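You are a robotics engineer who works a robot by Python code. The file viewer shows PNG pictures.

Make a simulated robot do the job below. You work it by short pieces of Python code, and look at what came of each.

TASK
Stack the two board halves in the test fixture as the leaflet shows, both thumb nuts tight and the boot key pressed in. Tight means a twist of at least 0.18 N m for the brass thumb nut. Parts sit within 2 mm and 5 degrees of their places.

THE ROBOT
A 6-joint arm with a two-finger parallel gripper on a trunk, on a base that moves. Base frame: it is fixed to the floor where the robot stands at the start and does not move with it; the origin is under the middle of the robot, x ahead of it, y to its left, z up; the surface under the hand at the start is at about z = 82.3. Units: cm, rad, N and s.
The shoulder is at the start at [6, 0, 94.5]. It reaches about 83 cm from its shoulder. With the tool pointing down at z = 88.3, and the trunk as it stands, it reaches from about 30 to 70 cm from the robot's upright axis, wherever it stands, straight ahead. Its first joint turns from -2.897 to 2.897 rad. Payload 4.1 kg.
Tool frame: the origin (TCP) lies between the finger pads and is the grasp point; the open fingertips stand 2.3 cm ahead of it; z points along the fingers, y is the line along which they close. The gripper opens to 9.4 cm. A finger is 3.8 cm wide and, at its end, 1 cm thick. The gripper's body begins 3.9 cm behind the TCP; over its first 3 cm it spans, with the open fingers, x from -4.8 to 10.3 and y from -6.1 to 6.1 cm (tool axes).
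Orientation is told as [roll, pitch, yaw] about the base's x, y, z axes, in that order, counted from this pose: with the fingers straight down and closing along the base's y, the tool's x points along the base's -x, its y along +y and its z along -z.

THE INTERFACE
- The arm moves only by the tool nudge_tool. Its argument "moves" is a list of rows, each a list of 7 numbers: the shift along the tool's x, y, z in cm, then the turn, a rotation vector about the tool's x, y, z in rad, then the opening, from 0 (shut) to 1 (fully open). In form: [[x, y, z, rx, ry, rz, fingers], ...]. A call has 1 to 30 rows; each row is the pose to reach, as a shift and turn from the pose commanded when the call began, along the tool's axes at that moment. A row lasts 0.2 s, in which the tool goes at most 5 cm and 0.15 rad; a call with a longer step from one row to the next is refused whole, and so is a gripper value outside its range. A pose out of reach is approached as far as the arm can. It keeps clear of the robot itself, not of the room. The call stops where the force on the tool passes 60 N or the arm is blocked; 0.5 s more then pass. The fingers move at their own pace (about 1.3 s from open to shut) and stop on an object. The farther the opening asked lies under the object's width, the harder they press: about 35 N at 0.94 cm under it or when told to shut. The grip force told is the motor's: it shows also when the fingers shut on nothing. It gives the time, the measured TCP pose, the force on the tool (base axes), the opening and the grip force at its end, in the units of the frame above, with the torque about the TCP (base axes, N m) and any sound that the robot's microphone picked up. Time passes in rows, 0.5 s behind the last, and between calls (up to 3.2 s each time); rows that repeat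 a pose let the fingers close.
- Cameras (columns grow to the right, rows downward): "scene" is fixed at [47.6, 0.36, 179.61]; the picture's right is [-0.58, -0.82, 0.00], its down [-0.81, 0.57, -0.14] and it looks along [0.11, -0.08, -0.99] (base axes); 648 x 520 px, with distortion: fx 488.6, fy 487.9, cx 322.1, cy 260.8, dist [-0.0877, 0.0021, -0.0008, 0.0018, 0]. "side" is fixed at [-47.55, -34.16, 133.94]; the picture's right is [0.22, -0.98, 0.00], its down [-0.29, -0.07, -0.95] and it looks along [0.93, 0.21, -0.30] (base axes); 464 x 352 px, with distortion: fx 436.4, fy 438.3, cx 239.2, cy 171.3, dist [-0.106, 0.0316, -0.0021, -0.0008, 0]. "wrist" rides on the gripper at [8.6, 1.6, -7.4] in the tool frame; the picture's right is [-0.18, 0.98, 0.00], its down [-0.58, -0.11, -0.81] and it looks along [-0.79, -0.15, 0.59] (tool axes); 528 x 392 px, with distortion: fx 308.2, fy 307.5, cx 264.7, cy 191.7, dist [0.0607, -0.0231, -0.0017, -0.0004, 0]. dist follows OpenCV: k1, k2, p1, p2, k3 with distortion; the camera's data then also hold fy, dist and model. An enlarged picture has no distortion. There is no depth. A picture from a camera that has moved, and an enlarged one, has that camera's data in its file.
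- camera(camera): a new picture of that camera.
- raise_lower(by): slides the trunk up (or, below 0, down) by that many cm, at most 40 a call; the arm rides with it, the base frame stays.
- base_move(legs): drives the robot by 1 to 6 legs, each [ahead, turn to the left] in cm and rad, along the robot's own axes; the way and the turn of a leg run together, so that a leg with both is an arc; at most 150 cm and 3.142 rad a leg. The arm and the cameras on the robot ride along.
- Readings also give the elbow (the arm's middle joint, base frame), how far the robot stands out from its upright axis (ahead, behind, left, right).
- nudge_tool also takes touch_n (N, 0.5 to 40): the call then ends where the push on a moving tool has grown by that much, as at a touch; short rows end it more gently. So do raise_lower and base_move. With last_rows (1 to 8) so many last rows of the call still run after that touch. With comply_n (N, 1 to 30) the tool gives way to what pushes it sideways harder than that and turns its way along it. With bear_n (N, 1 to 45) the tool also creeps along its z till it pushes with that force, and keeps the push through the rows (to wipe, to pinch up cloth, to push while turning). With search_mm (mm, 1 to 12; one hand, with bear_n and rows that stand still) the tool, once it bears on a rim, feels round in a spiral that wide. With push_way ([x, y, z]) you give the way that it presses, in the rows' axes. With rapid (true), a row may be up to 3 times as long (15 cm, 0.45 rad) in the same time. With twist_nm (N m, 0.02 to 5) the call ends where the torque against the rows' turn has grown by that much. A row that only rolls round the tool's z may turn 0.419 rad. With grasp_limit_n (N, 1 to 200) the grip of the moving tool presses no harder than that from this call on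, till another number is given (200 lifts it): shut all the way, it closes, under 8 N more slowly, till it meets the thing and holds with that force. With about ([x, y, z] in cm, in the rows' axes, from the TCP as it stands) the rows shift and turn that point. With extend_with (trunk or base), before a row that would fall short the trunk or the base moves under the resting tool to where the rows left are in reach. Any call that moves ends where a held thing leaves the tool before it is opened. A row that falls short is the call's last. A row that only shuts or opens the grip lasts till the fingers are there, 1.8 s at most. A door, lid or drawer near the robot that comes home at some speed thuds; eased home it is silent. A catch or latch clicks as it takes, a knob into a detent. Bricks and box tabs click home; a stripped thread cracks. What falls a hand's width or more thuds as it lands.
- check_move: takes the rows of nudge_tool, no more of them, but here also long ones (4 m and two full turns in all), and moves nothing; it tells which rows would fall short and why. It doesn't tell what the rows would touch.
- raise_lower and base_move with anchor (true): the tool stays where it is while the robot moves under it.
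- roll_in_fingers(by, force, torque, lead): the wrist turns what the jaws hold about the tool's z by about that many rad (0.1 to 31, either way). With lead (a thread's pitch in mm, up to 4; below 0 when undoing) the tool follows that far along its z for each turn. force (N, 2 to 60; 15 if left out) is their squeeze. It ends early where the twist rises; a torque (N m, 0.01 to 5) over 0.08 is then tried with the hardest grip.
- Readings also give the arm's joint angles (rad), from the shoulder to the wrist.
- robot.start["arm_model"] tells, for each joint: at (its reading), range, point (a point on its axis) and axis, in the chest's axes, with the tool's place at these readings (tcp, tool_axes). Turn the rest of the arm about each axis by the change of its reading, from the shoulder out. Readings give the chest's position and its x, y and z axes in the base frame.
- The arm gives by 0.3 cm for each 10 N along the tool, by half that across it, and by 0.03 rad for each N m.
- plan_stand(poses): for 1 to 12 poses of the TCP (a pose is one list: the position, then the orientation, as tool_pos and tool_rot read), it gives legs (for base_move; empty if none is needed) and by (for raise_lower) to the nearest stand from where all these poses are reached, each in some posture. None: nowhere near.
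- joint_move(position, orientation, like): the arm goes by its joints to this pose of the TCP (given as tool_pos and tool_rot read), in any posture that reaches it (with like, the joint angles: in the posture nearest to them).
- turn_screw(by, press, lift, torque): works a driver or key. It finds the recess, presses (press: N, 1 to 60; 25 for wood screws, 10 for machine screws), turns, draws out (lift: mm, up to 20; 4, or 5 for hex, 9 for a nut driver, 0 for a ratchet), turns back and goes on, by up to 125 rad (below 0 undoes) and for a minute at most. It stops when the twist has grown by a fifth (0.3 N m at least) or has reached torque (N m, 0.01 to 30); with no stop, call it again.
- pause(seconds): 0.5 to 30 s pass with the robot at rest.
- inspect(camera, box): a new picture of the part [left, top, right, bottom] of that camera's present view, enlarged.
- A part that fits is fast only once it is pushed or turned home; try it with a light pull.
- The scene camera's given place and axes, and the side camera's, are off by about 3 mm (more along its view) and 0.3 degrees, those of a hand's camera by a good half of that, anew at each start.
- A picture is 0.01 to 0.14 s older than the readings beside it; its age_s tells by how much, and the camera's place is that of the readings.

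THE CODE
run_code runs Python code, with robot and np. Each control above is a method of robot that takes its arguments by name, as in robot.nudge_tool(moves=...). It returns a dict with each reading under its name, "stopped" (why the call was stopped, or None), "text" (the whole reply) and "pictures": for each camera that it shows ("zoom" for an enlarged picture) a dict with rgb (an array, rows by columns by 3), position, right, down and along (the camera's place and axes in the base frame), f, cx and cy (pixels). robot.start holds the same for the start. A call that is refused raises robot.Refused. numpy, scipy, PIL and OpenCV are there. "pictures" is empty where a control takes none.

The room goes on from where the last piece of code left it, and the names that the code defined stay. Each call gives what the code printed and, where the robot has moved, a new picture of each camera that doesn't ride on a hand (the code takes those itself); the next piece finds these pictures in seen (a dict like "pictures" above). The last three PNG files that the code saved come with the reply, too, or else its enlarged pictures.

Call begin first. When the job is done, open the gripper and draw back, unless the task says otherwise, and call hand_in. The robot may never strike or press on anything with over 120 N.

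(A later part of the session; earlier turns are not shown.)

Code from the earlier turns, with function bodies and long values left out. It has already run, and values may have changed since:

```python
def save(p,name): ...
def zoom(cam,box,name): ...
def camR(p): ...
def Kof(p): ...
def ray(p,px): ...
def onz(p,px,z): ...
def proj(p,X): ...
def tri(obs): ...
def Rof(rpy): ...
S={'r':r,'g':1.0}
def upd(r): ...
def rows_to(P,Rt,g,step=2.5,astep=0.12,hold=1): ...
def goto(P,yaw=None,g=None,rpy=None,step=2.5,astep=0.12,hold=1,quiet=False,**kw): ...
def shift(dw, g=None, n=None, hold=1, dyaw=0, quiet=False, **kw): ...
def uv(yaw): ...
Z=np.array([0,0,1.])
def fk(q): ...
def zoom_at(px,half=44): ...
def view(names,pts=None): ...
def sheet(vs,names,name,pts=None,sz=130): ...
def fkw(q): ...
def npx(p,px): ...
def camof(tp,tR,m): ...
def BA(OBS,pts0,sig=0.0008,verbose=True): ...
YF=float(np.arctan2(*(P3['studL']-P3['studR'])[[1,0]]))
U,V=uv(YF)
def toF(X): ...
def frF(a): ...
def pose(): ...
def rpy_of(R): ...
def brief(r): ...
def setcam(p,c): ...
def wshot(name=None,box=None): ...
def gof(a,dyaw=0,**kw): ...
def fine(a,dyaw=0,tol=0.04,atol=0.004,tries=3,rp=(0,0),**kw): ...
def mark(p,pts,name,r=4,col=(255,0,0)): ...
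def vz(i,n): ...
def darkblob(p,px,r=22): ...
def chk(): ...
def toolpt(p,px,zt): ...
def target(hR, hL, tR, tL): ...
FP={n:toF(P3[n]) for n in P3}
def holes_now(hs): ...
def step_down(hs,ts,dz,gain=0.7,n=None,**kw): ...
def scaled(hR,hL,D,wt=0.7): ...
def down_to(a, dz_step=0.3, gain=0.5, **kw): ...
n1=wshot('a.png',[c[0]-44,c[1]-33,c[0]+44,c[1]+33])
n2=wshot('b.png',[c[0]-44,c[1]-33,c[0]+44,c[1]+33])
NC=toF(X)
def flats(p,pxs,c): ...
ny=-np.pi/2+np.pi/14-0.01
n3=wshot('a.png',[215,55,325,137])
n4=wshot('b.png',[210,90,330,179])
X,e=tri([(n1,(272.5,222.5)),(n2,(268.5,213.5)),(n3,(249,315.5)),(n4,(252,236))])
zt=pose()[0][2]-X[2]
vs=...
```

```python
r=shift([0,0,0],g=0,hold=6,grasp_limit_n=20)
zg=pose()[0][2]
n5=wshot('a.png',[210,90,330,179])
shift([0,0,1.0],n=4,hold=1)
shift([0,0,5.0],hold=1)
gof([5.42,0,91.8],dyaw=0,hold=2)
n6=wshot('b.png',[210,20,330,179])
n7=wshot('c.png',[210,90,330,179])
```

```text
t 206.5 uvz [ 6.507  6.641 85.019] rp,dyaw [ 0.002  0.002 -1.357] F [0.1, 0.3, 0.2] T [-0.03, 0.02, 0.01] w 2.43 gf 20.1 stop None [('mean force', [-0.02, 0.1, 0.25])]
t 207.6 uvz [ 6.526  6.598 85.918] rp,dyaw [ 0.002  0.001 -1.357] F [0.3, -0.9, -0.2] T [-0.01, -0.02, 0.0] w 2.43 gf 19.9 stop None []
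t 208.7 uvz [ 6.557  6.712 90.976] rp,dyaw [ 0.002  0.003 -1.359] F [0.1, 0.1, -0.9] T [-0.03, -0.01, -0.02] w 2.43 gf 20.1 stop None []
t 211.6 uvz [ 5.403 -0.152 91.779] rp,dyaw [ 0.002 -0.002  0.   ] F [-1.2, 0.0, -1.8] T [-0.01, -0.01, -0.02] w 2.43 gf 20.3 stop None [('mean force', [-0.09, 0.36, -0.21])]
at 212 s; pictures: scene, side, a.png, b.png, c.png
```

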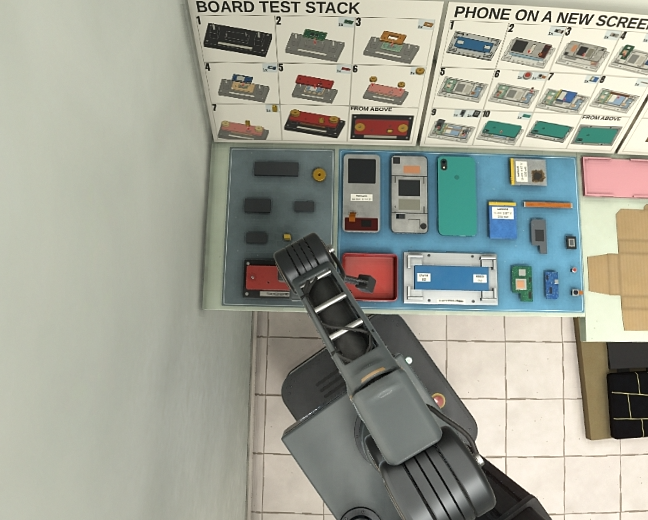

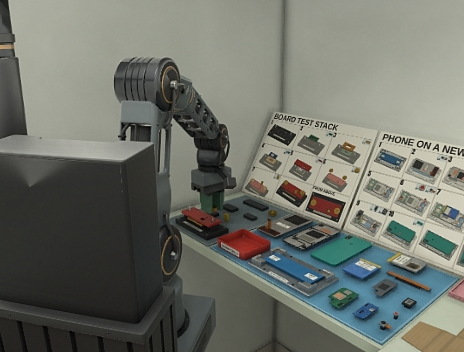

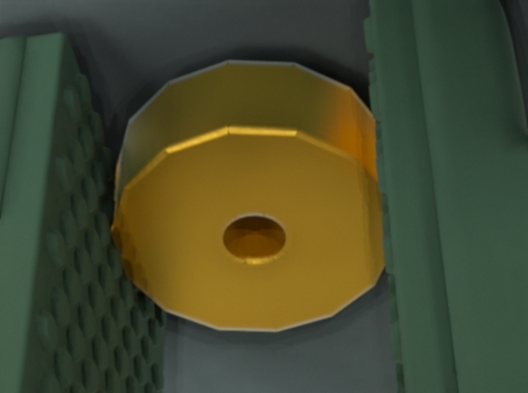

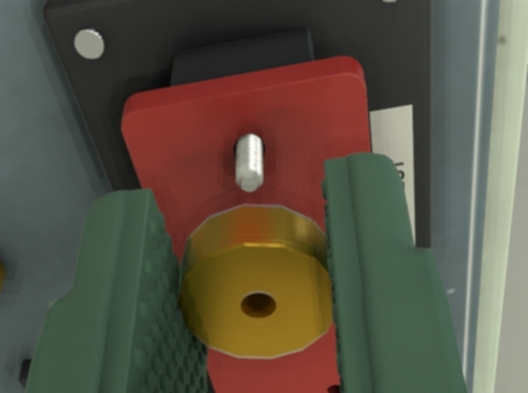

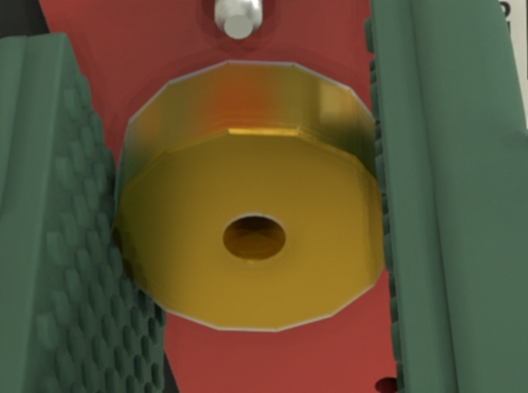

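```python
print(toF(onz(n7,(238,26),87.16)),toolpt(n7,(254.5,237),1.472))
hs=[np.array([0.01,0,2.72])];ts=[FP['studR']]
for dz in (-0.6,-0.5,-0.3,-0.25): step_down(hs,ts,dz,gain=0.5)
print(holes_now(hs))
zoom('side',[175,185,235,231],'a.png')
for k in range(4):
    r=step_down(hs,ts,-0.2,gain=0.3,n=4,touch_n=3)
    if r['stopped']: break
print(holes_now(hs))
zoom('side',[175,185,235,231],'b.png')
wshot('c.png',[210,60,330,179]);
```

```text
[ 5.395 -0.007 87.16 ] [-0.001  0.008  1.472]
z 91.18 err [array([ 0.01 , -0.062])] F [0.4, -0.7, 0.2] None
z 90.696 err [array([-0.018, -0.014])] F [-0.1, 0.9, -0.9] None
z 90.43 err [array([-0.021, -0.007])] F [0.5, -0.6, -1.1] None
z 90.157 err [array([0.01 , 0.077])] F [-0.5, 1.0, -0.7] None
[array([ 5.433,  0.077, 87.437])]
z 89.908 err [array([0.085, 0.088])] F [-1.0, 0.5, -0.7] None
z 89.781 err [array([-0.041,  0.027])] F [-0.2, 0.2, -1.1] None
z 89.533 err [array([0.095, 0.071])] F [-0.6, 0.4, -0.1] None
z 89.324 err [array([-0.052,  0.048])] F [0.0, -0.2, -0.7] None
[array([ 5.37 ,  0.048, 86.604])]
at 221 s; pictures: scene, side, a.png, b.png, c.png
```

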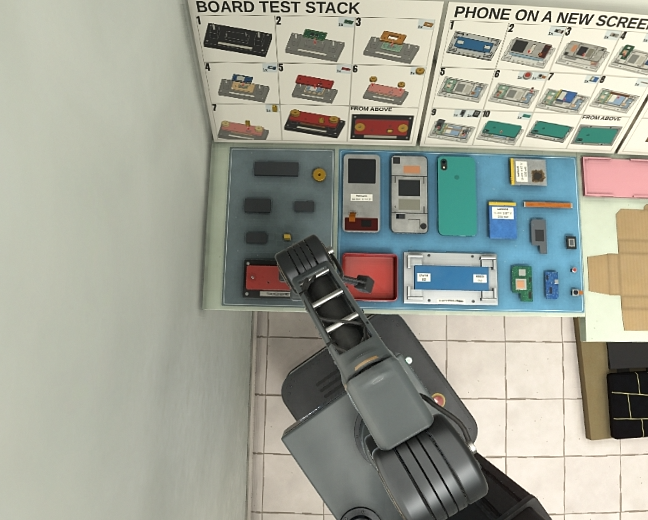

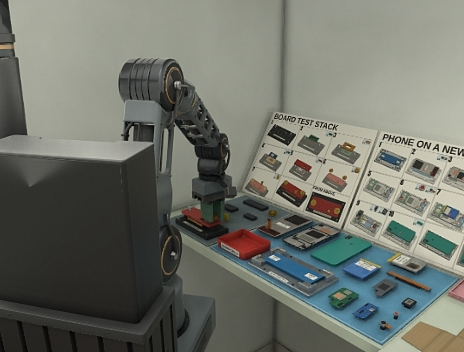

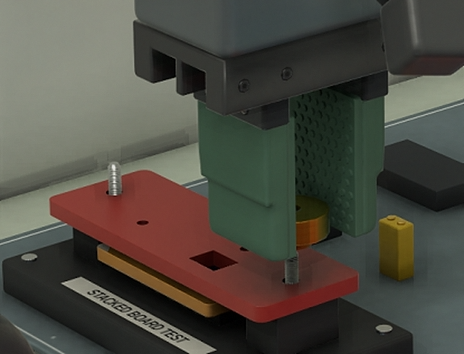

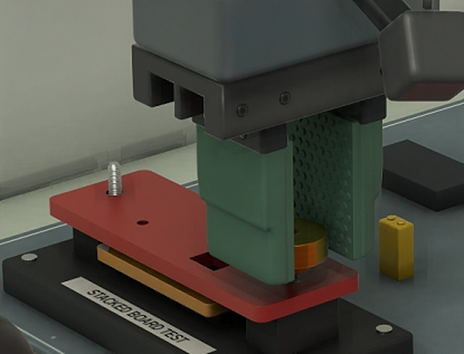

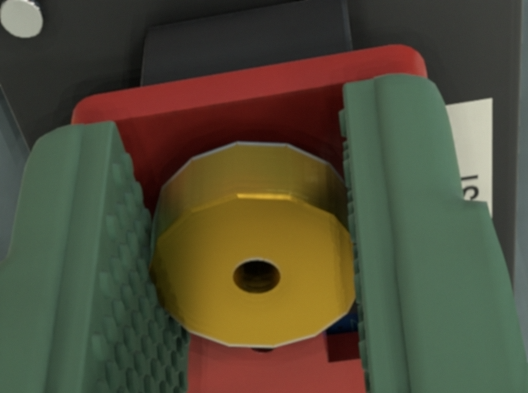

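```python
for k in range(4):
    r=step_down(hs,ts,-0.15,gain=0.2,n=4,touch_n=3)
    if r['stopped']: break
print(holes_now(hs));print(r['text'])
zoom('side',[175,185,235,231],'b.png')
wshot('c.png',[210,60,330,179]);
```

```text
t 222.4 uvz [ 5.384  0.021 89.106] rp,dyaw [ 0.002 -0.002  0.005] F [-0.9, -0.2, -2.2] T [0.01, -0.03, -0.01] w 2.35 gf 21.2 stop stopped in row 5: the force on the tool changed by as much as was asked; the commanded pose now lies on the row's line, as far along as the tool got []
z 89.106 err [array([-0.034,  0.017])] F [-0.9, -0.2, -2.2] stopped in row 5: the force on the tool changed by as much as was asked; the commanded pose now lies on the row's line, as far along as the tool got
[array([ 5.389,  0.017, 86.386])]
time: 222.4
tool_pos: [56.42, -3.3, 89.11]
tool_rot: [0.001, -0.002, 0.946]
wrist_force: [-0.9, -0.2, -2.2]
ft_torque: [0.01, -0.03, -0.01]
grip_width: 2.35
gripper_force: 21.2
joint angles: [0.101, 0.089, 0.0, 2.166, 0.003, 0.887, -1.045]
elbow: [28.05, -0.78, 125.39]
joints allow a turn about the tool's z of: [4.014, -1.92]
trunk travel left (down, up): [-37.5, 21.5]
robot x, y, heading: [16.54, -0.16, 0.003]
stands out: [46.1, 25.9, 28.2, 26.8]
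chest position: [15.92, -0.04, 94.51]
chest axes: [[1.0, 0.0016, -0.0001], [-0.0016, 1.0, -0.0001], [0.0001, 0.0001, 1.0]]
stopped in row 5: the force on the tool changed by as much as was asked; the commanded pose now lies on the row's line, as far along as the tool got
at 222 s; pictures: scene, side, b.png, c.png
```

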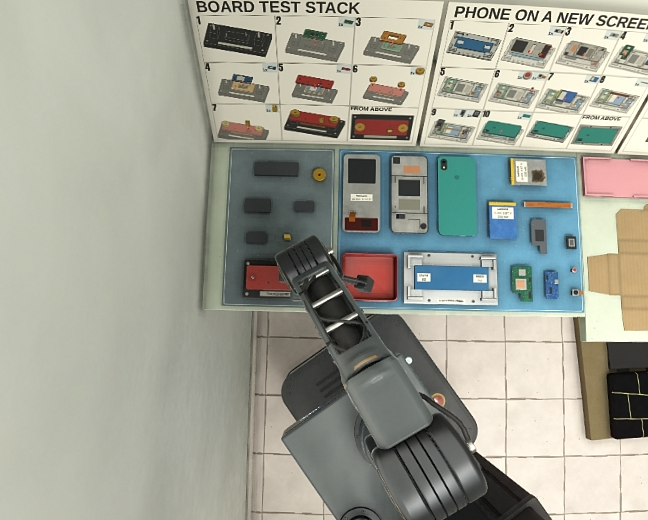

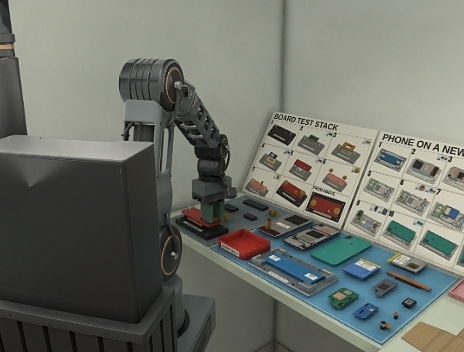

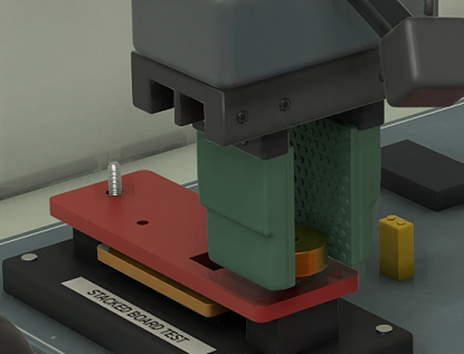

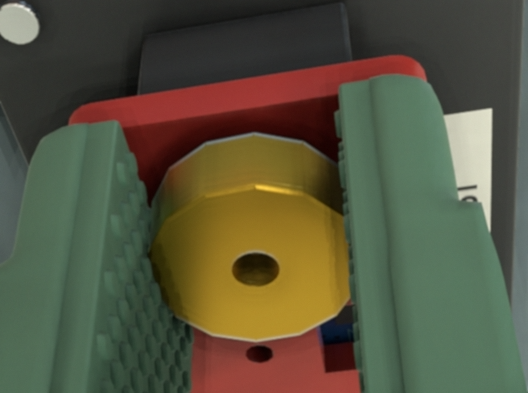

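```python
r=upd(robot.roll_in_fingers(by=3.1,force=12,torque=0.06,lead=0.8));print(r['text']);brief(r)
S['g']=r['grip_width']/9.4
zoom('side',[175,185,235,231],'b.png')
wshot('c.png',[210,60,330,179]);
```

```text
time: 230.3
tool_pos: [56.43, -3.49, 89.06]
tool_rot: [0.001, -0.001, -2.153]
wrist_force: [-0.5, 0.1, -0.8]
mean force: [-0.11, 0.1, -0.53]
ft_torque: [-0.02, -0.02, 0.03]
grip_width: 3.74
gripper_force: 0.1
joint angles: [0.103, 0.087, 0.0, 2.168, 0.0, 0.888, 2.053]
elbow: [28.05, -0.78, 125.39]
trunk travel left (down, up): [-37.5, 21.5]
robot x, y, heading: [16.54, -0.16, 0.003]
stands out: [49.5, 25.9, 28.2, 26.8]
chest position: [15.92, -0.04, 94.51]
chest axes: [[1.0, 0.0015, 0.0], [-0.0015, 1.0, -0.0001], [0.0, 0.0001, 1.0]]
fingers rolled: 3.107
strokes: 2
t 230.3 uvz [ 5.52   0.009 89.119] rp,dyaw [-0.001 -0.001 -3.093] F [-0.5, 0.1, -0.8] T [-0.02, -0.02, 0.03] w 3.74 gf 0.1 stop None [('mean force', [-0.11, 0.1, -0.53])]
at 230 s; pictures: scene, side, b.png, c.png
```

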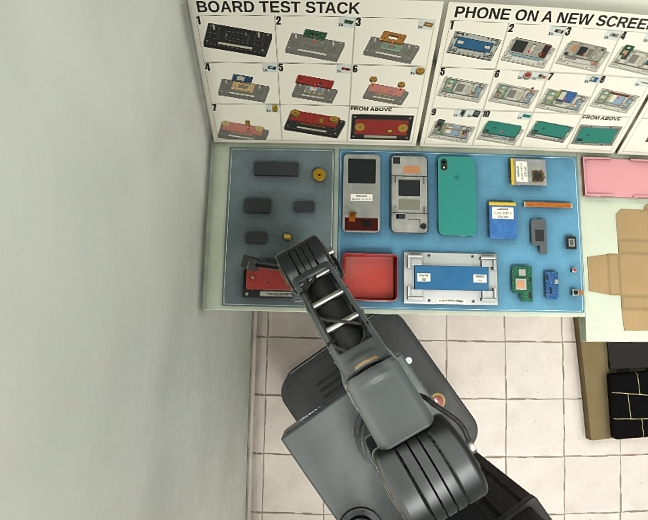

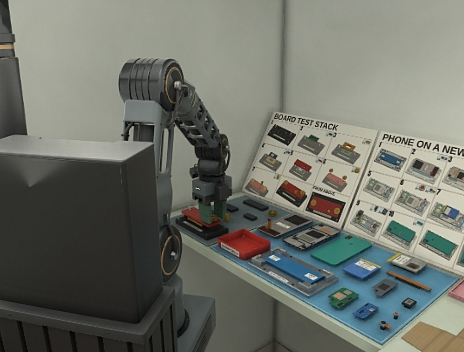

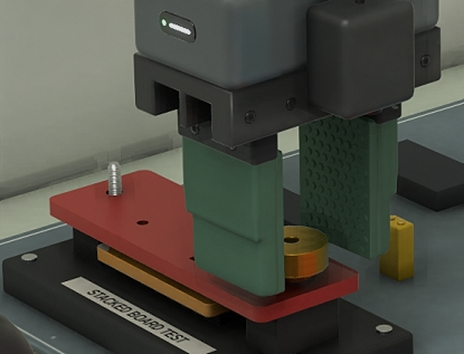

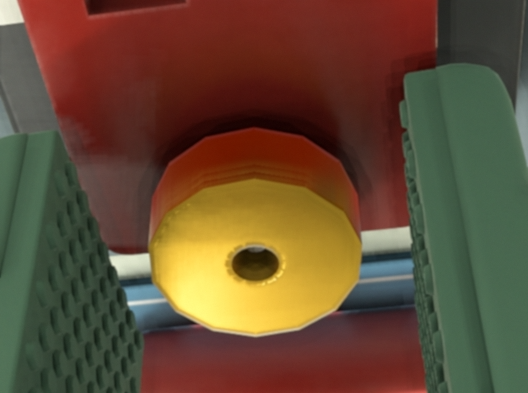

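```python
def on_axis(p,px,a):
    o,v=ray(p,px);c=frF([a[0],a[1],0]);t=((c-o)[:2]@v[:2])/(v[:2]@v[:2]);return toF(o+t*v)
q=wshot(None,[210,60,330,179]);print(on_axis(q,(255,262),FP['studR']))
r=upd(robot.roll_in_fingers(by=31,force=12,torque=0.06,lead=0.8));print(r['text']);brief(r)
S['g']=r['grip_width']/9.4
zoom('side',[175,185,235,231],'b.png')
q=wshot('c.png',[210,60,330,179]);
```

```text
[ 5.424  0.007 87.506]
time: 290.9
tool_pos: [56.54, -3.37, 88.71]
tool_rot: [0.007, 0.003, -2.692]
wrist_force: [0.1, 0.0, 0.0]
mean force: [0.22, -0.19, 0.41]
ft_torque: [0.0, -0.01, -0.01]
grip_width: 3.75
gripper_force: 0.0
joint angles: [0.098, 0.089, 0.0, 2.173, -0.005, 0.874, 2.599]
elbow: [28.19, -0.73, 125.4]
trunk travel left (down, up): [-37.5, 21.5]
robot x, y, heading: [16.54, -0.16, 0.003]
stands out: [51.9, 25.9, 28.2, 26.8]
chest position: [15.92, -0.04, 94.51]
chest axes: [[1.0, 0.0016, 0.0], [-0.0016, 1.0, -0.0001], [0.0, 0.0001, 1.0]]
fingers rolled: 16.232
strokes: 6
t 290.9 uvz [ 5.4    0.003 88.908] rp,dyaw [ 0.006  0.003 -3.631] F [0.1, 0.0, 0.0] T [0.0, -0.01, -0.01] w 3.75 gf 0.0 stop None [('mean force', [0.22, -0.19, 0.41])]
at 291 s; pictures: scene, side, b.png, c.png
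```

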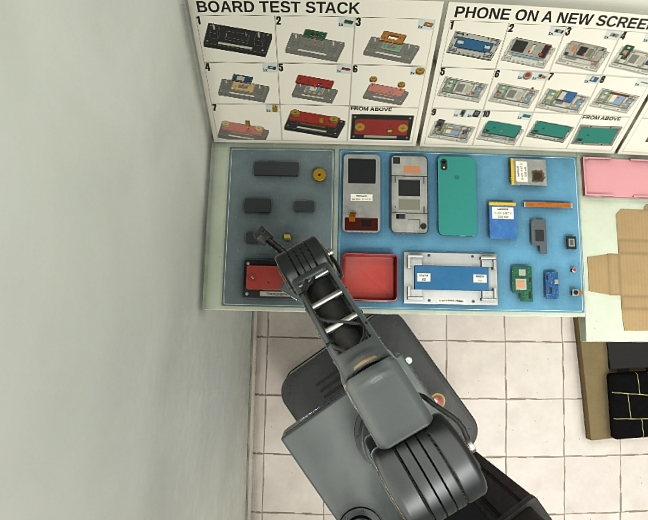

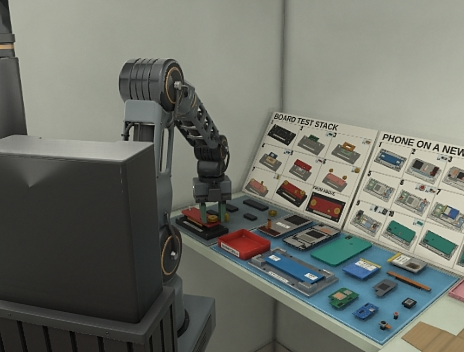

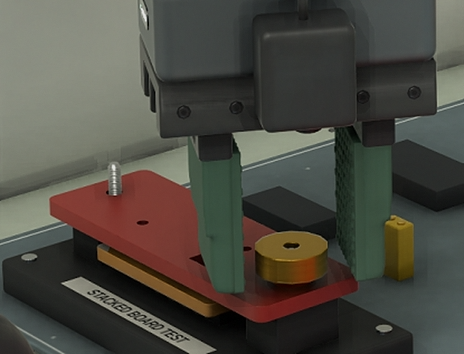

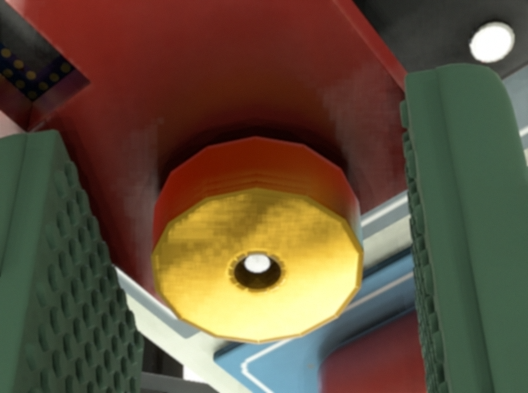

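```python
print(on_axis(q,(257,270),FP['studR']),on_axis(q,(257,263),FP['studR']),r['stopped'])
r=upd(robot.roll_in_fingers(by=15,force=12,torque=0.06,lead=0.8));print(r['text']);brief(r)
S['g']=r['grip_width']/9.4
zoom('side',[175,185,235,231],'b.png')
q=wshot('c.png',[210,60,330,179]);
```

```text
[ 5.429  0.007 87.308] [ 5.429  0.009 87.187] None
time: 326.6
tool_pos: [56.58, -3.54, 88.78]
tool_rot: [-0.002, -0.008, -1.028]
wrist_force: [-0.2, -0.2, -0.1]
mean force: [-0.04, 0.01, 0.0]
ft_torque: [-0.02, 0.0, 0.01]
grip_width: 3.75
gripper_force: 0.0
joint angles: [0.098, 0.094, 0.0, 2.171, -0.009, 0.874, 0.937]
elbow: [28.64, -0.68, 125.21]
trunk travel left (down, up): [-37.5, 21.5]
robot x, y, heading: [16.54, -0.16, 0.003]
stands out: [46.1, 25.9, 28.2, 26.8]
chest position: [15.92, -0.04, 94.51]
chest axes: [[1.0, 0.0016, 0.0], [-0.0016, 1.0, -0.0001], [0.0, 0.0001, 1.0]]
fingers rolled: 5.201
strokes: 4
stopped: the twist at the wrist rose to the torque asked for
t 326.6 uvz [ 5.424  0.069 88.791] rp,dyaw [-0.002 -0.007 -1.967] F [-0.2, -0.2, -0.1] T [-0.02, 0.0, 0.01] w 3.75 gf 0.0 stop the twist at the wrist rose to the torque asked for [('mean force', [-0.04, 0.01, 0.0])]
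at 327 s; pictures: scene, side, b.png, c.png
```

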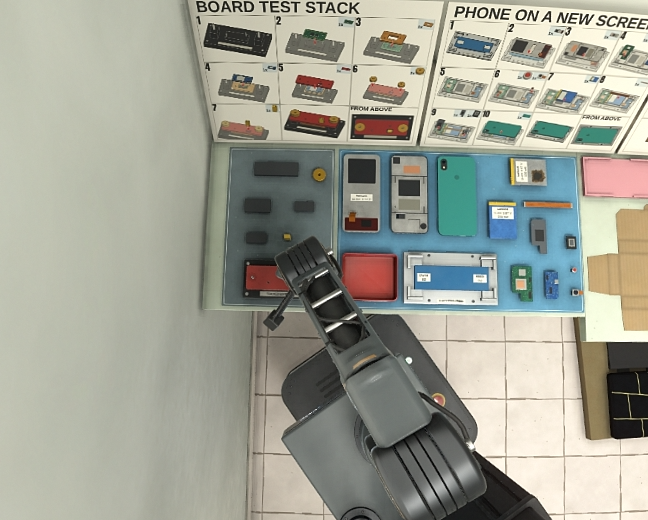

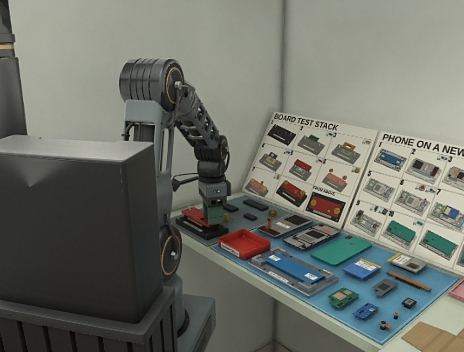

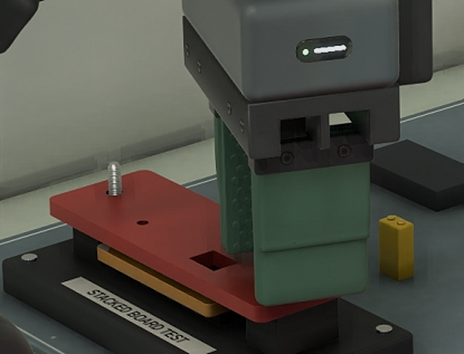

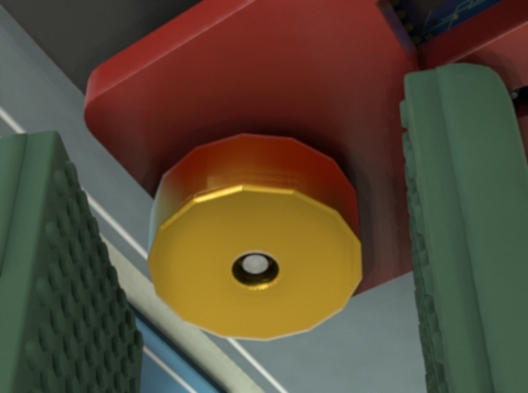

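```python
print(on_axis(q,(256,269),FP['studR']),on_axis(q,(255,263.5),FP['studR']))
shift([0,0,3.5],g=0.4,hold=1)
gof([7.0,18.5,91.5],dyaw=-np.pi/2,g=0.6,hold=2)
gof([7.0,18.5,90.5],dyaw=-np.pi/2,hold=2)
w=wshot();c=proj(w,frF([7.0,21.6,83.3]));print(c)
n1=wshot('a.png',[c[0]-44,c[1]-33,c[0]+44,c[1]+33])
gof([9.5,21.6,90.5],dyaw=0,hold=2)
w=wshot();c=proj(w,frF([7.0,21.6,83.3]));print(c)
n2=wshot('b.png',[c[0]-44,c[1]-33,c[0]+44,c[1]+33])
```

```text
[ 5.393  0.019 87.271] [ 5.403  0.013 87.178]
t 327.5 uvz [ 5.32  -0.009 92.213] rp,dyaw [-0.003 -0.007 -1.965] F [0.7, 0.0, -0.5] T [-0.03, 0.01, -0.03] w 3.75 gf 0.0 stop None []
t 329.5 uvz [ 6.946 18.606 91.562] rp,dyaw [-0.003  0.003 -1.574] F [-0.5, -0.1, 0.1] T [0.02, 0.0, 0.02] w 5.68 gf 0.1 stop None [('mean force', [0.54, -0.67, 0.11])]
t 330.2 uvz [ 7.221 18.391 90.478] rp,dyaw [ 0.006 -0.003 -1.566] F [-0.1, 0.9, 0.4] T [0.01, -0.01, -0.03] w 5.68 gf 0.0 stop None [('mean force', [0.47, 0.03, -0.41])]
[279.499 112.59 ]
t 333.5 uvz [ 9.493 21.566 90.593] rp,dyaw [ 0.001  0.002 -0.001] F [-0.5, -0.4, 1.1] T [0.0, 0.0, 0.03] w 5.68 gf 0.1 stop None [('mean force', [0.01, -0.23, 0.08])]
[274.223 102.692]
at 334 s; pictures: scene, side, a.png, b.png
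```

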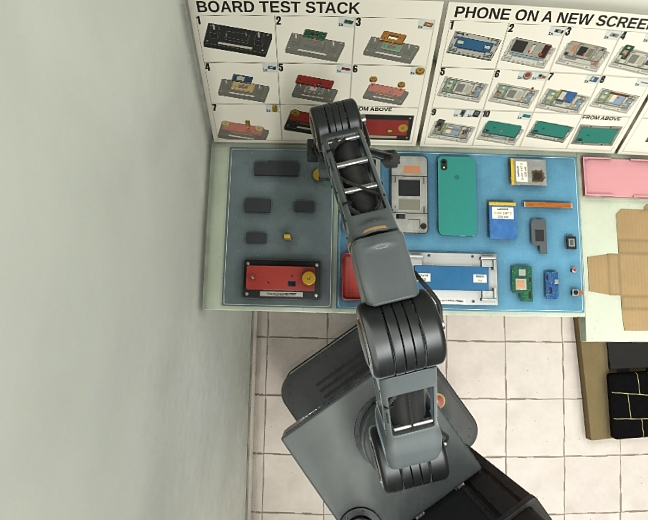

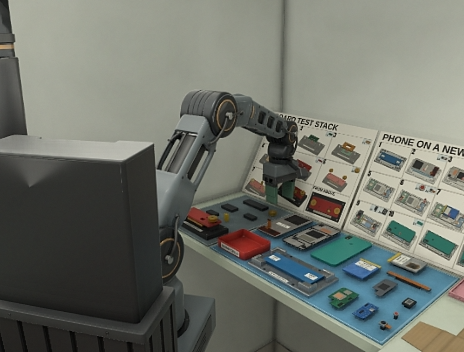

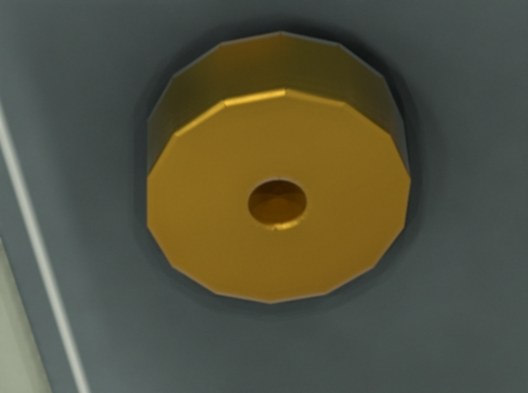

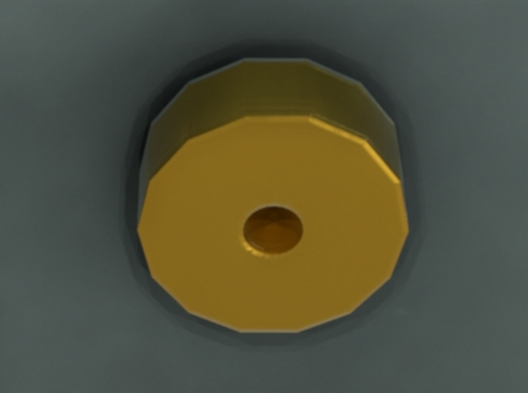

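```python
X,e=tri([(n1,(277.5,202.5)),(n2,(273,229.5))]);NC=toF(X);print(NC,e)
ph1=flats(n1,[(224,99),(285,90),(345,102),(390,135),(411,181),(405,228),(374,269),(326,295),(271,303),(216,294),(172,266),(147,225),(147,179),(175,133)],NC)
ph2=flats(n2,[(246,117),(310,116),(367,139),(402,183),(409,231),(392,277),(352,313),(299,332),(241,332),(188,312),(151,275),(137,229),(150,180),(189,140)],NC)
ny=(ph1+ph2)/2;print(ny)
gof([NC[0],NC[1],88],dyaw=ny,g=0.38,hold=3)
gof([NC[0],NC[1],86.5],dyaw=ny,hold=1,step=0.5)
n3=wshot('a.png',[215,65,325,147])
down_to([NC[0],NC[1],85.05],dz_step=0.5,touch_n=4)
n4=wshot('b.png',[210,90,330,179])
```

```text
[ 6.862 21.525 83.537] [array([3.2, 3.7]), array([ 2.8, -4.3])]
[ -75.5  -99.5 -124.4 -150.1 -176.8  157.1  130.2  103.8   77.6   51.1   25.    -0.5  -24.9  -50.6] [1.38 1.35 1.33 1.3  1.28 1.27 1.27 1.26 1.26 1.29 1.31 1.33 1.35 1.35] vertex phase 0.027983832402833708 0.9235497447072614
[   3.5  -23.4  -50.4  -78.1 -103.7 -129.  -154.3 -179.   156.1  130.9  105.8   81.3   55.8   30. ] [1.25 1.25 1.27 1.27 1.29 1.33 1.35 1.37 1.38 1.37 1.36 1.34 1.31 1.27] vertex phase 0.03193885760057793 0.9030513381214791
0.029961345001705816
t 334.9 uvz [ 6.838 21.561 88.063] rp,dyaw [-0.003 -0.001  0.025] F [-0.7, -0.2, 0.5] T [-0.02, -0.02, -0.03] w 3.57 gf 0.0 stop None [('mean force', [0.31, 0.09, -0.12])]
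t 335.9 uvz [ 6.894 21.584 86.373] rp,dyaw [ 0.006 -0.001  0.033] F [-0.2, 0.1, -0.5] T [-0.01, -0.04, 0.04] w 3.57 gf 0.1 stop None []
t 340.4 uvz [ 6.915 21.519 84.914] rp,dyaw [ 0.004 -0.002  0.033] F [-0.1, -0.2, 0.5] T [0.02, 0.01, -0.03] w 3.57 gf 0.0 stop None []
at 340 s; pictures: scene, side, a.png, b.png
```

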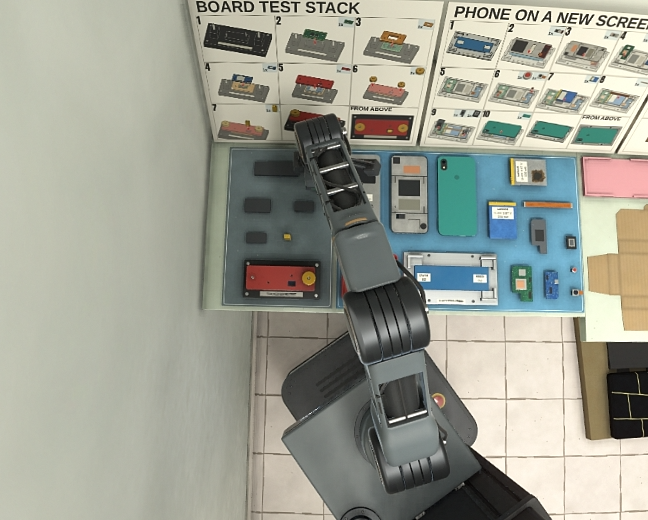

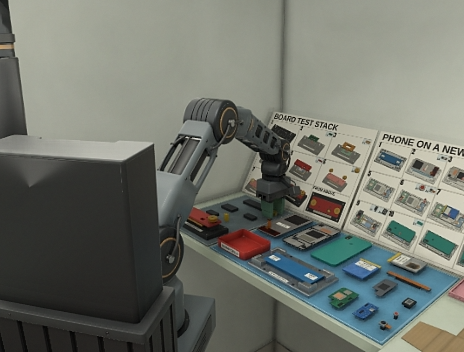

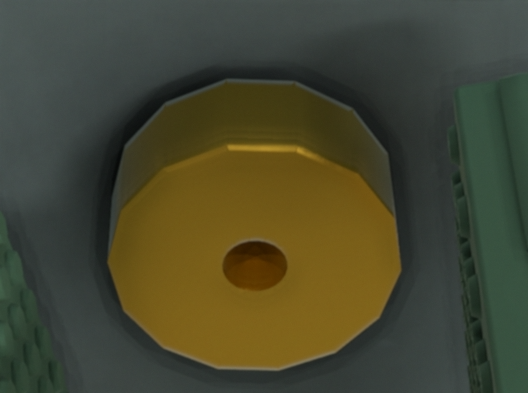

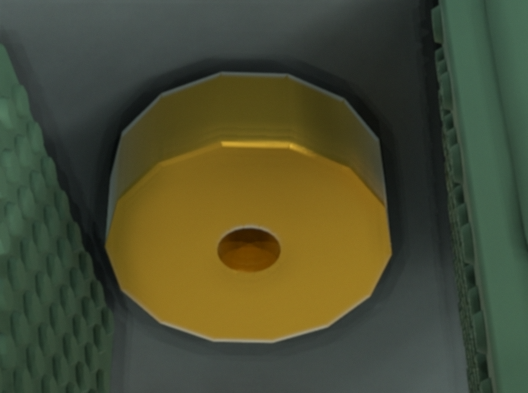

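```python
zt=pose()[0][2]-83.545
vs=[(222,143),(290,144),(350,166),(386,205),(392,251),(374,294),(331,326),(274,341),(213,340),(159,321),(120,288),(106,245),(118,201),(159,165)]
for z in (zt-0.1,zt,zt+0.1):
    T=np.array([toolpt(n4,v,z) for v in vs]);c=T.mean(0);print(z,toolpt(n4,(249,248.5),z),c,np.linalg.norm(T-c,axis=1).mean(),np.degrees(np.angle(np.mean(np.exp(14j*np.arctan2((T-c)[:,1],(T-c)[:,0]))))/14))
c=toolpt(n4,(249,248.5),zt)
if abs(c[0])<0.08:
    r=shift([0,0,0],g=0,hold=6,grasp_limit_n=20)
    zg=pose()[0][2]
    n5=wshot('a.png',[210,90,330,179])
    shift([0,0,1.0],n=4,hold=1)
    shift([0,0,5.5],hold=1)
    gof([-5.42,0,92.2],dyaw=0.6,hold=1)
    gof([-5.42,0,91.7],dyaw=0.6,hold=2)
    n6=wshot('b.png',[210,20,330,179])
    n7=wshot('c.png',[210,85,330,174])
```

```text
1.268672142785357 [ 0.065 -0.032  1.269] [ 0.054 -0.03   1.269] 1.2959343768147085 -0.3788964519334617
1.368672142785357 [-0.035 -0.05   1.369] [-0.045 -0.047  1.369] 1.3107699797280108 -0.37889645193347854
1.468672142785357 [-0.135 -0.068  1.469] [-0.145 -0.065  1.469] 1.3256055826413136 -0.3788964519334656
t 343.0 uvz [ 6.921 21.501 84.806] rp,dyaw [ 0.006 -0.001  0.033] F [-0.6, -1.1, 0.5] T [0.01, -0.01, 0.0] w 2.52 gf 18.4 stop None [('mean force', [-0.02, -0.04, 0.17])]
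t 344.1 uvz [ 6.923 21.492 85.888] rp,dyaw [ 0.004 -0.002  0.033] F [0.4, -0.4, -0.9] T [0.03, -0.02, -0.03] w 2.52 gf 18.7 stop None []
t 345.1 uvz [ 6.786 21.561 91.325] rp,dyaw [ 0.006 -0.001  0.034] F [-0.5, 0.3, 0.3] T [0.0, -0.02, 0.0] w 2.52 gf 18.3 stop None []
t 347.5 uvz [-5.533 -0.05  92.087] rp,dyaw [-0.003  0.008  0.6  ] F [-0.4, -0.5, -0.2] T [0.03, -0.03, -0.01] w 2.52 gf 18.8 stop None []
t 348.2 uvz [-5.334  0.012 91.748] rp,dyaw [ 0.001 -0.004  0.598] F [0.0, -0.3, -0.4] T [0.0, 0.01, 0.01] w 2.52 gf 18.4 stop None [('mean force', [-0.24, 0.06, -0.51])]
at 348 s; pictures: scene, side, a.png, b.png, c.png
```

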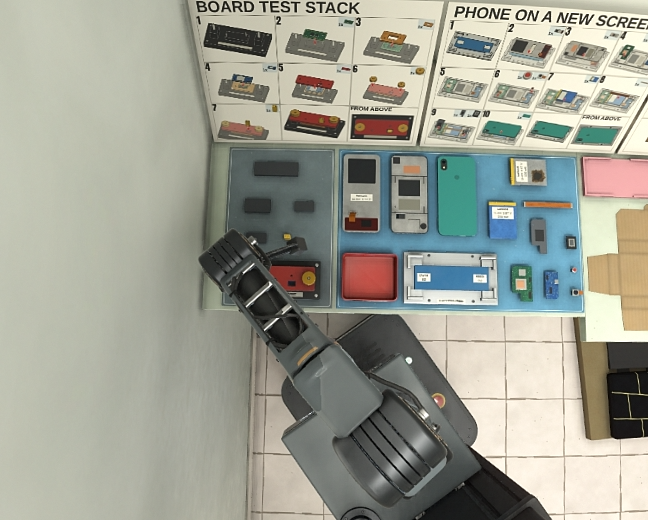

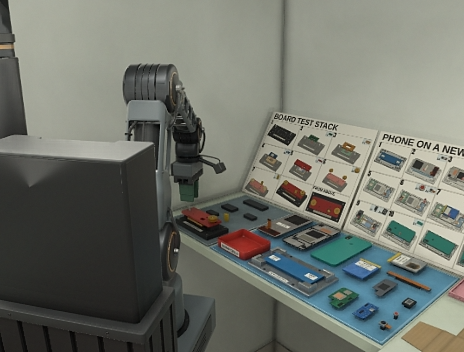

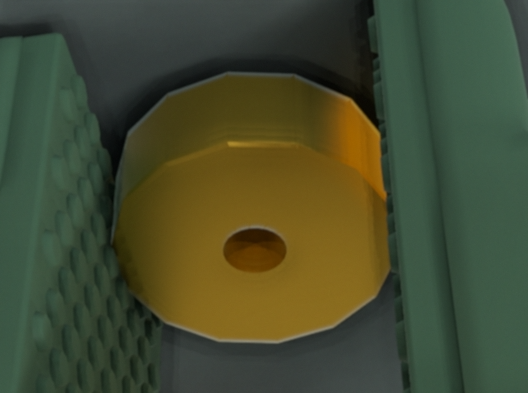

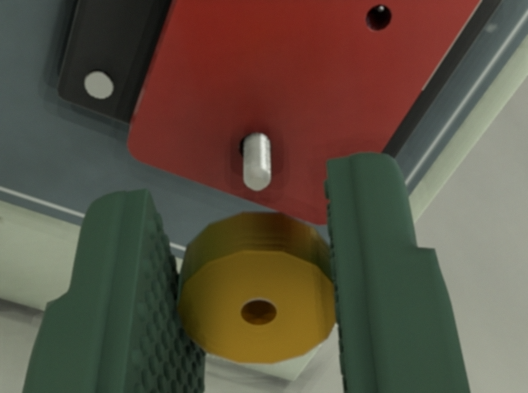

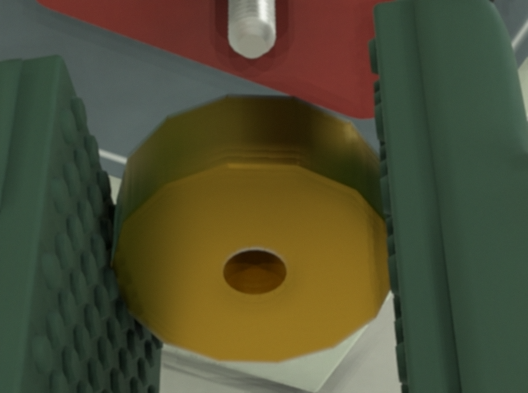

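```python
print(toF(onz(n7,(251.5,45),87.16)),toolpt(n7,(254.5,271),1.31))
hs=[np.array([0.02,0,2.55])];ts=[FP['studL']]
for dz in (-0.7,-0.5,-0.35,-0.25): step_down(hs,ts,dz,gain=0.5)
print(holes_now(hs))
for k in range(8):
    r=step_down(hs,ts,-0.18,gain=0.25,n=4,touch_n=3)
    if r['stopped'] or holes_now(hs)[0][2]<86.3: break
print(holes_now(hs))
zoom('side',[165,180,225,226],'b.png')
q=wshot('c.png',[210,60,330,179]);
```

```text
[-5.323  0.017 87.16 ] [0.005 0.008 1.31 ]
z 91.103 err [array([0.1  , 0.014])] F [0.4, 0.0, 0.9] None
z 90.49 err [array([ 0.053, -0.055])] F [0.2, 0.1, -0.3] None
z 90.201 err [array([-0.053,  0.058])] F [0.4, 0.1, -0.2] None
z 89.951 err [array([0.089, 0.029])] F [0.7, -0.5, -0.8] None
[array([-5.334,  0.029, 87.401])]
z 89.832 err [array([ 0.074, -0.074])] F [0.0, 0.4, -0.5] None
z 89.733 err [array([0.002, 0.049])] F [-0.8, -1.1, 1.4] None
z 89.461 err [array([ 0.009, -0.005])] F [-0.1, -0.2, -0.7] None
z 89.319 err [array([ 0.014, -0.011])] F [0.6, 0.2, -0.5] None
z 89.107 err [array([ 0.01 , -0.005])] F [0.6, -1.6, -0.6] None
t 359.4 uvz [-5.403 -0.03  88.965] rp,dyaw [ 0.001 -0.004  0.6  ] F [-1.4, -0.7, -1.4] T [-0.03, 0.06, -0.05] w 2.52 gf 18.3 stop stopped in row 4: the force on the tool changed by as much as was asked; the commanded pose now lies on the row's line, as far along as the tool got []
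z 88.965 err [array([ 0.03 , -0.026])] F [-1.4, -0.7, -1.4] stopped in row 4: the force on the tool changed by as much as was asked; the commanded pose now lies on the row's line, as far along as the tool got
[array([-5.393, -0.026, 86.415])]
at 359 s; pictures: scene, side, b.png, c.png
```

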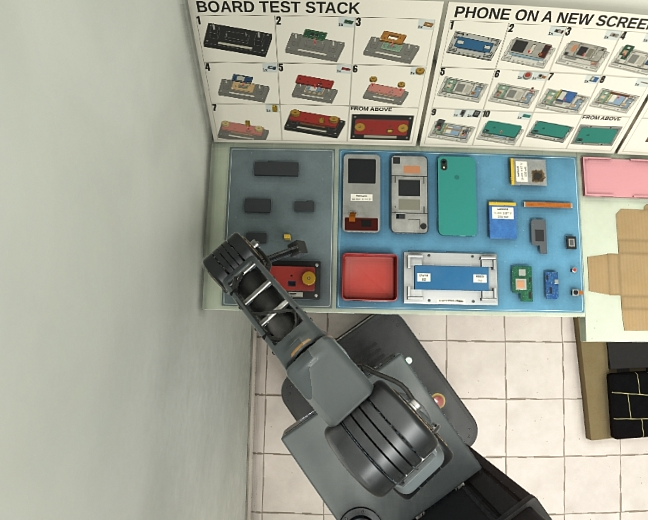

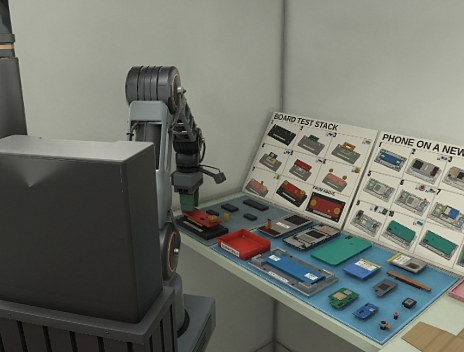

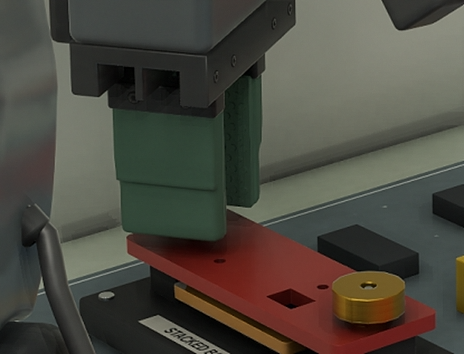

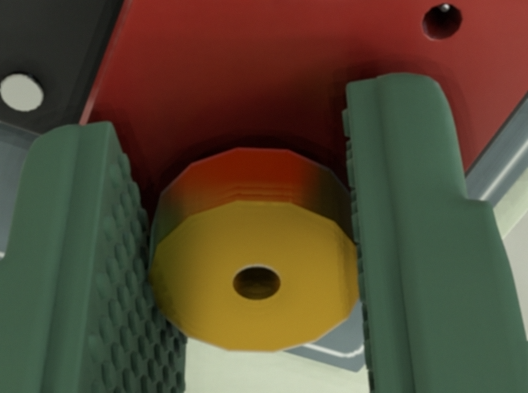

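```python
def turn(ang,dz=0.0,g=None,rstep=0.3,hold=1,lat=(0,0),**kw):
    # ang>0: clockwise from above (about tool z); dz>0: down
    if g is None: g=S['g']
    S['g']=g
    p,R=pose();d=R.T@(lat[0]*U+lat[1]*V-dz*Z)
    n=int(max(1,np.ceil(abs(ang)/rstep)))
    rows=[[float(x) for x in list(d*(i+1)/n)+[0,0,ang*(i+1)/n,g]] for i in range(n)]
    rows+=[rows[-1]]*hold
    y0=dyaw_now();r=upd(robot.nudge_tool(moves=rows,**kw));brief(r);return r,y0-dyaw_now()
def dyaw_now():
    return (rpy_of(pose()[1])[2]-YF+np.pi)%(2*np.pi)-np.pi
r,a=turn(2.244,dz=0.1,rstep=0.2,twist_nm=0.08);TOT=a;print(a,r['text'])
q=wshot('a.png',[210,60,330,179])
shift([0,0,0],g=0.38,hold=3)
q=wshot('b.png',[210,60,330,179])
zoom('side',[165,180,225,226],'c.png');
```

```text
t 362.2 uvz [-5.423 -0.009 88.859] rp,dyaw [ 0.     0.005 -1.643] F [-1.7, -2.6, 2.4] T [0.02, 0.03, 0.03] w 2.52 gf 18.2 stop None []
2.2429994345252413 time: 362.2
tool_pos: [62.89, 5.31, 88.88]
tool_rot: [-0.001, 0.005, -0.706]
wrist_force: [-1.7, -2.6, 2.4]
ft_torque: [0.02, 0.03, 0.03]
grip_width: 2.52
gripper_force: 18.2
joint angles: [-0.126, 0.278, 0.0, 1.925, 0.005, 0.942, 0.829]
elbow: [33.83, 1.51, 123.68]
joints allow a turn about the tool's z of: [2.094, -3.84]
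trunk travel left (down, up): [-37.5, 21.5]
robot x, y, heading: [16.54, -0.16, 0.003]
stands out: [52.2, 25.9, 28.2, 26.8]
chest position: [15.88, -0.06, 94.52]
chest axes: [[1.0, 0.0016, 0.0004], [-0.0016, 1.0, 0.0002], [-0.0004, -0.0002, 1.0]]
t 363.9 uvz [-5.43  -0.001 88.941] rp,dyaw [ 0.002  0.004 -1.645] F [1.0, -0.9, 0.5] T [0.0, -0.01, 0.05] w 3.62 gf 0.0 stop None [('mean force', [-0.07, -0.2, 0.05])]
at 364 s; pictures: scene, side, a.png, b.png, c.png
```

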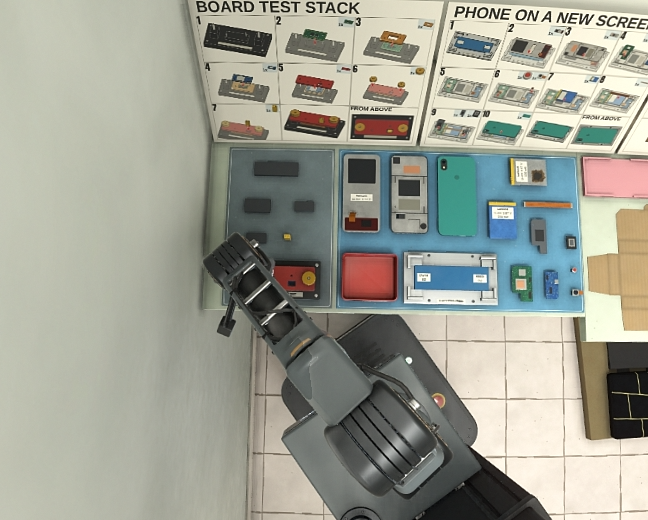

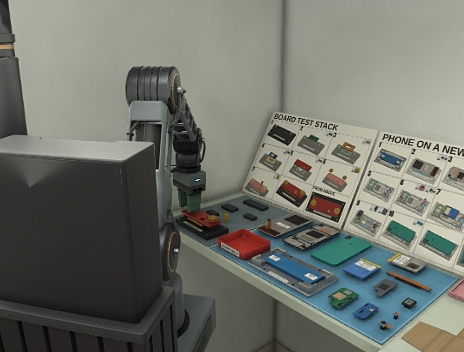

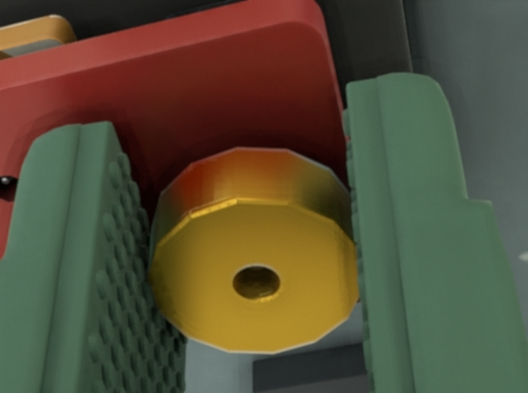

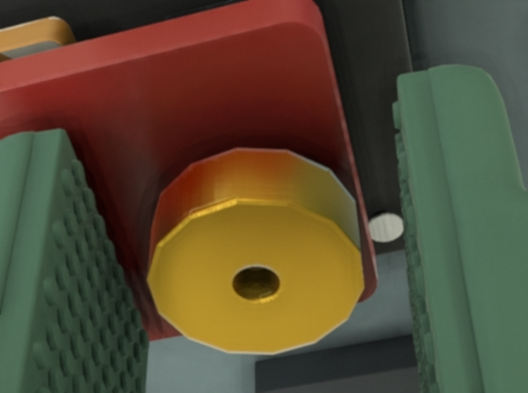

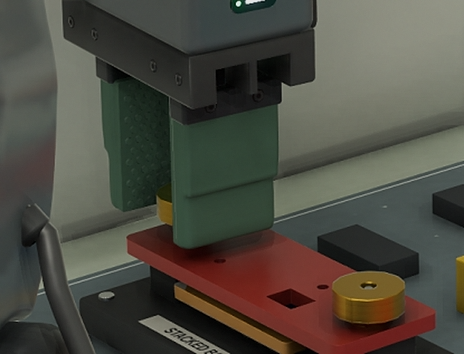

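```python
print(on_axis(q,(256,283),FP['studL']))
def recentre(a,z,gain=0.6):
    p=toF(pose()[0]);return ((a[0]-p[0])*gain,(a[1]-p[1])*gain),(p[2]-z)*gain
def stroke(a,z,start=1.5,ang=np.pi,tw=0.08,grip=15,rstep=0.25):
    lat,dz=recentre(a,z)
    turn(dyaw_now()-start,dz=dz,lat=lat,g=0.38,rstep=0.4,hold=1)
    shift([0,0,0],g=0,hold=5,grasp_limit_n=grip,quiet=True)
    r,an=turn(ang,dz=0.08*ang/(2*np.pi),rstep=rstep,twist_nm=tw)
    shift([0,0,0],g=0.38,hold=2,quiet=True)
    return r,an
for k in range(3):
    r,a=stroke(FP['studL'],88.93-TOT*0.08/(2*np.pi));TOT+=a;print('total',TOT)
    if r['stopped']: break
q=wshot('b.png',[210,60,330,179])
```

```text
[-5.43   0.002 87.58 ]
t 366.1 uvz [-5.428 -0.044 88.759] rp,dyaw [-0.001 -0.006  1.506] F [-0.3, -0.6, 0.6] T [-0.02, 0.01, -0.03] w 3.62 gf 0.0 stop None []
t 371.3 uvz [-5.423 -0.005 88.712] rp,dyaw [ 0.002  0.    -1.645] F [0.5, -4.3, -0.2] T [0.0, -0.03, 0.05] w 2.54 gf 12.1 stop None []
total 5.385873683438371
t 374.6 uvz [-5.44  -0.009 88.817] rp,dyaw [ 0.001 -0.004  1.511] F [-0.3, 0.1, 0.1] T [0.05, -0.02, -0.02] w 3.54 gf 0.1 stop None []
t 380.2 uvz [-5.446  0.057 88.876] rp,dyaw [-0.     0.003 -1.635] F [1.1, -4.3, 0.4] T [-0.01, 0.01, 0.03] w 2.51 gf 12.6 stop None []
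total 8.532517487220945
t 384.0 uvz [-5.438 -0.093 88.742] rp,dyaw [-0.002 -0.006  1.507] F [-0.4, 0.2, -0.1] T [-0.01, 0.01, -0.01] w 3.52 gf 0.0 stop None []
t 389.2 uvz [-5.364  0.05  88.741] rp,dyaw [ 0.003  0.003 -1.64 ] F [3.7, -4.2, -0.6] T [-0.1, -0.04, 0.0] w 2.54 gf 12.9 stop None []
total 11.679521708289112
at 391 s; pictures: scene, side, b.png
```

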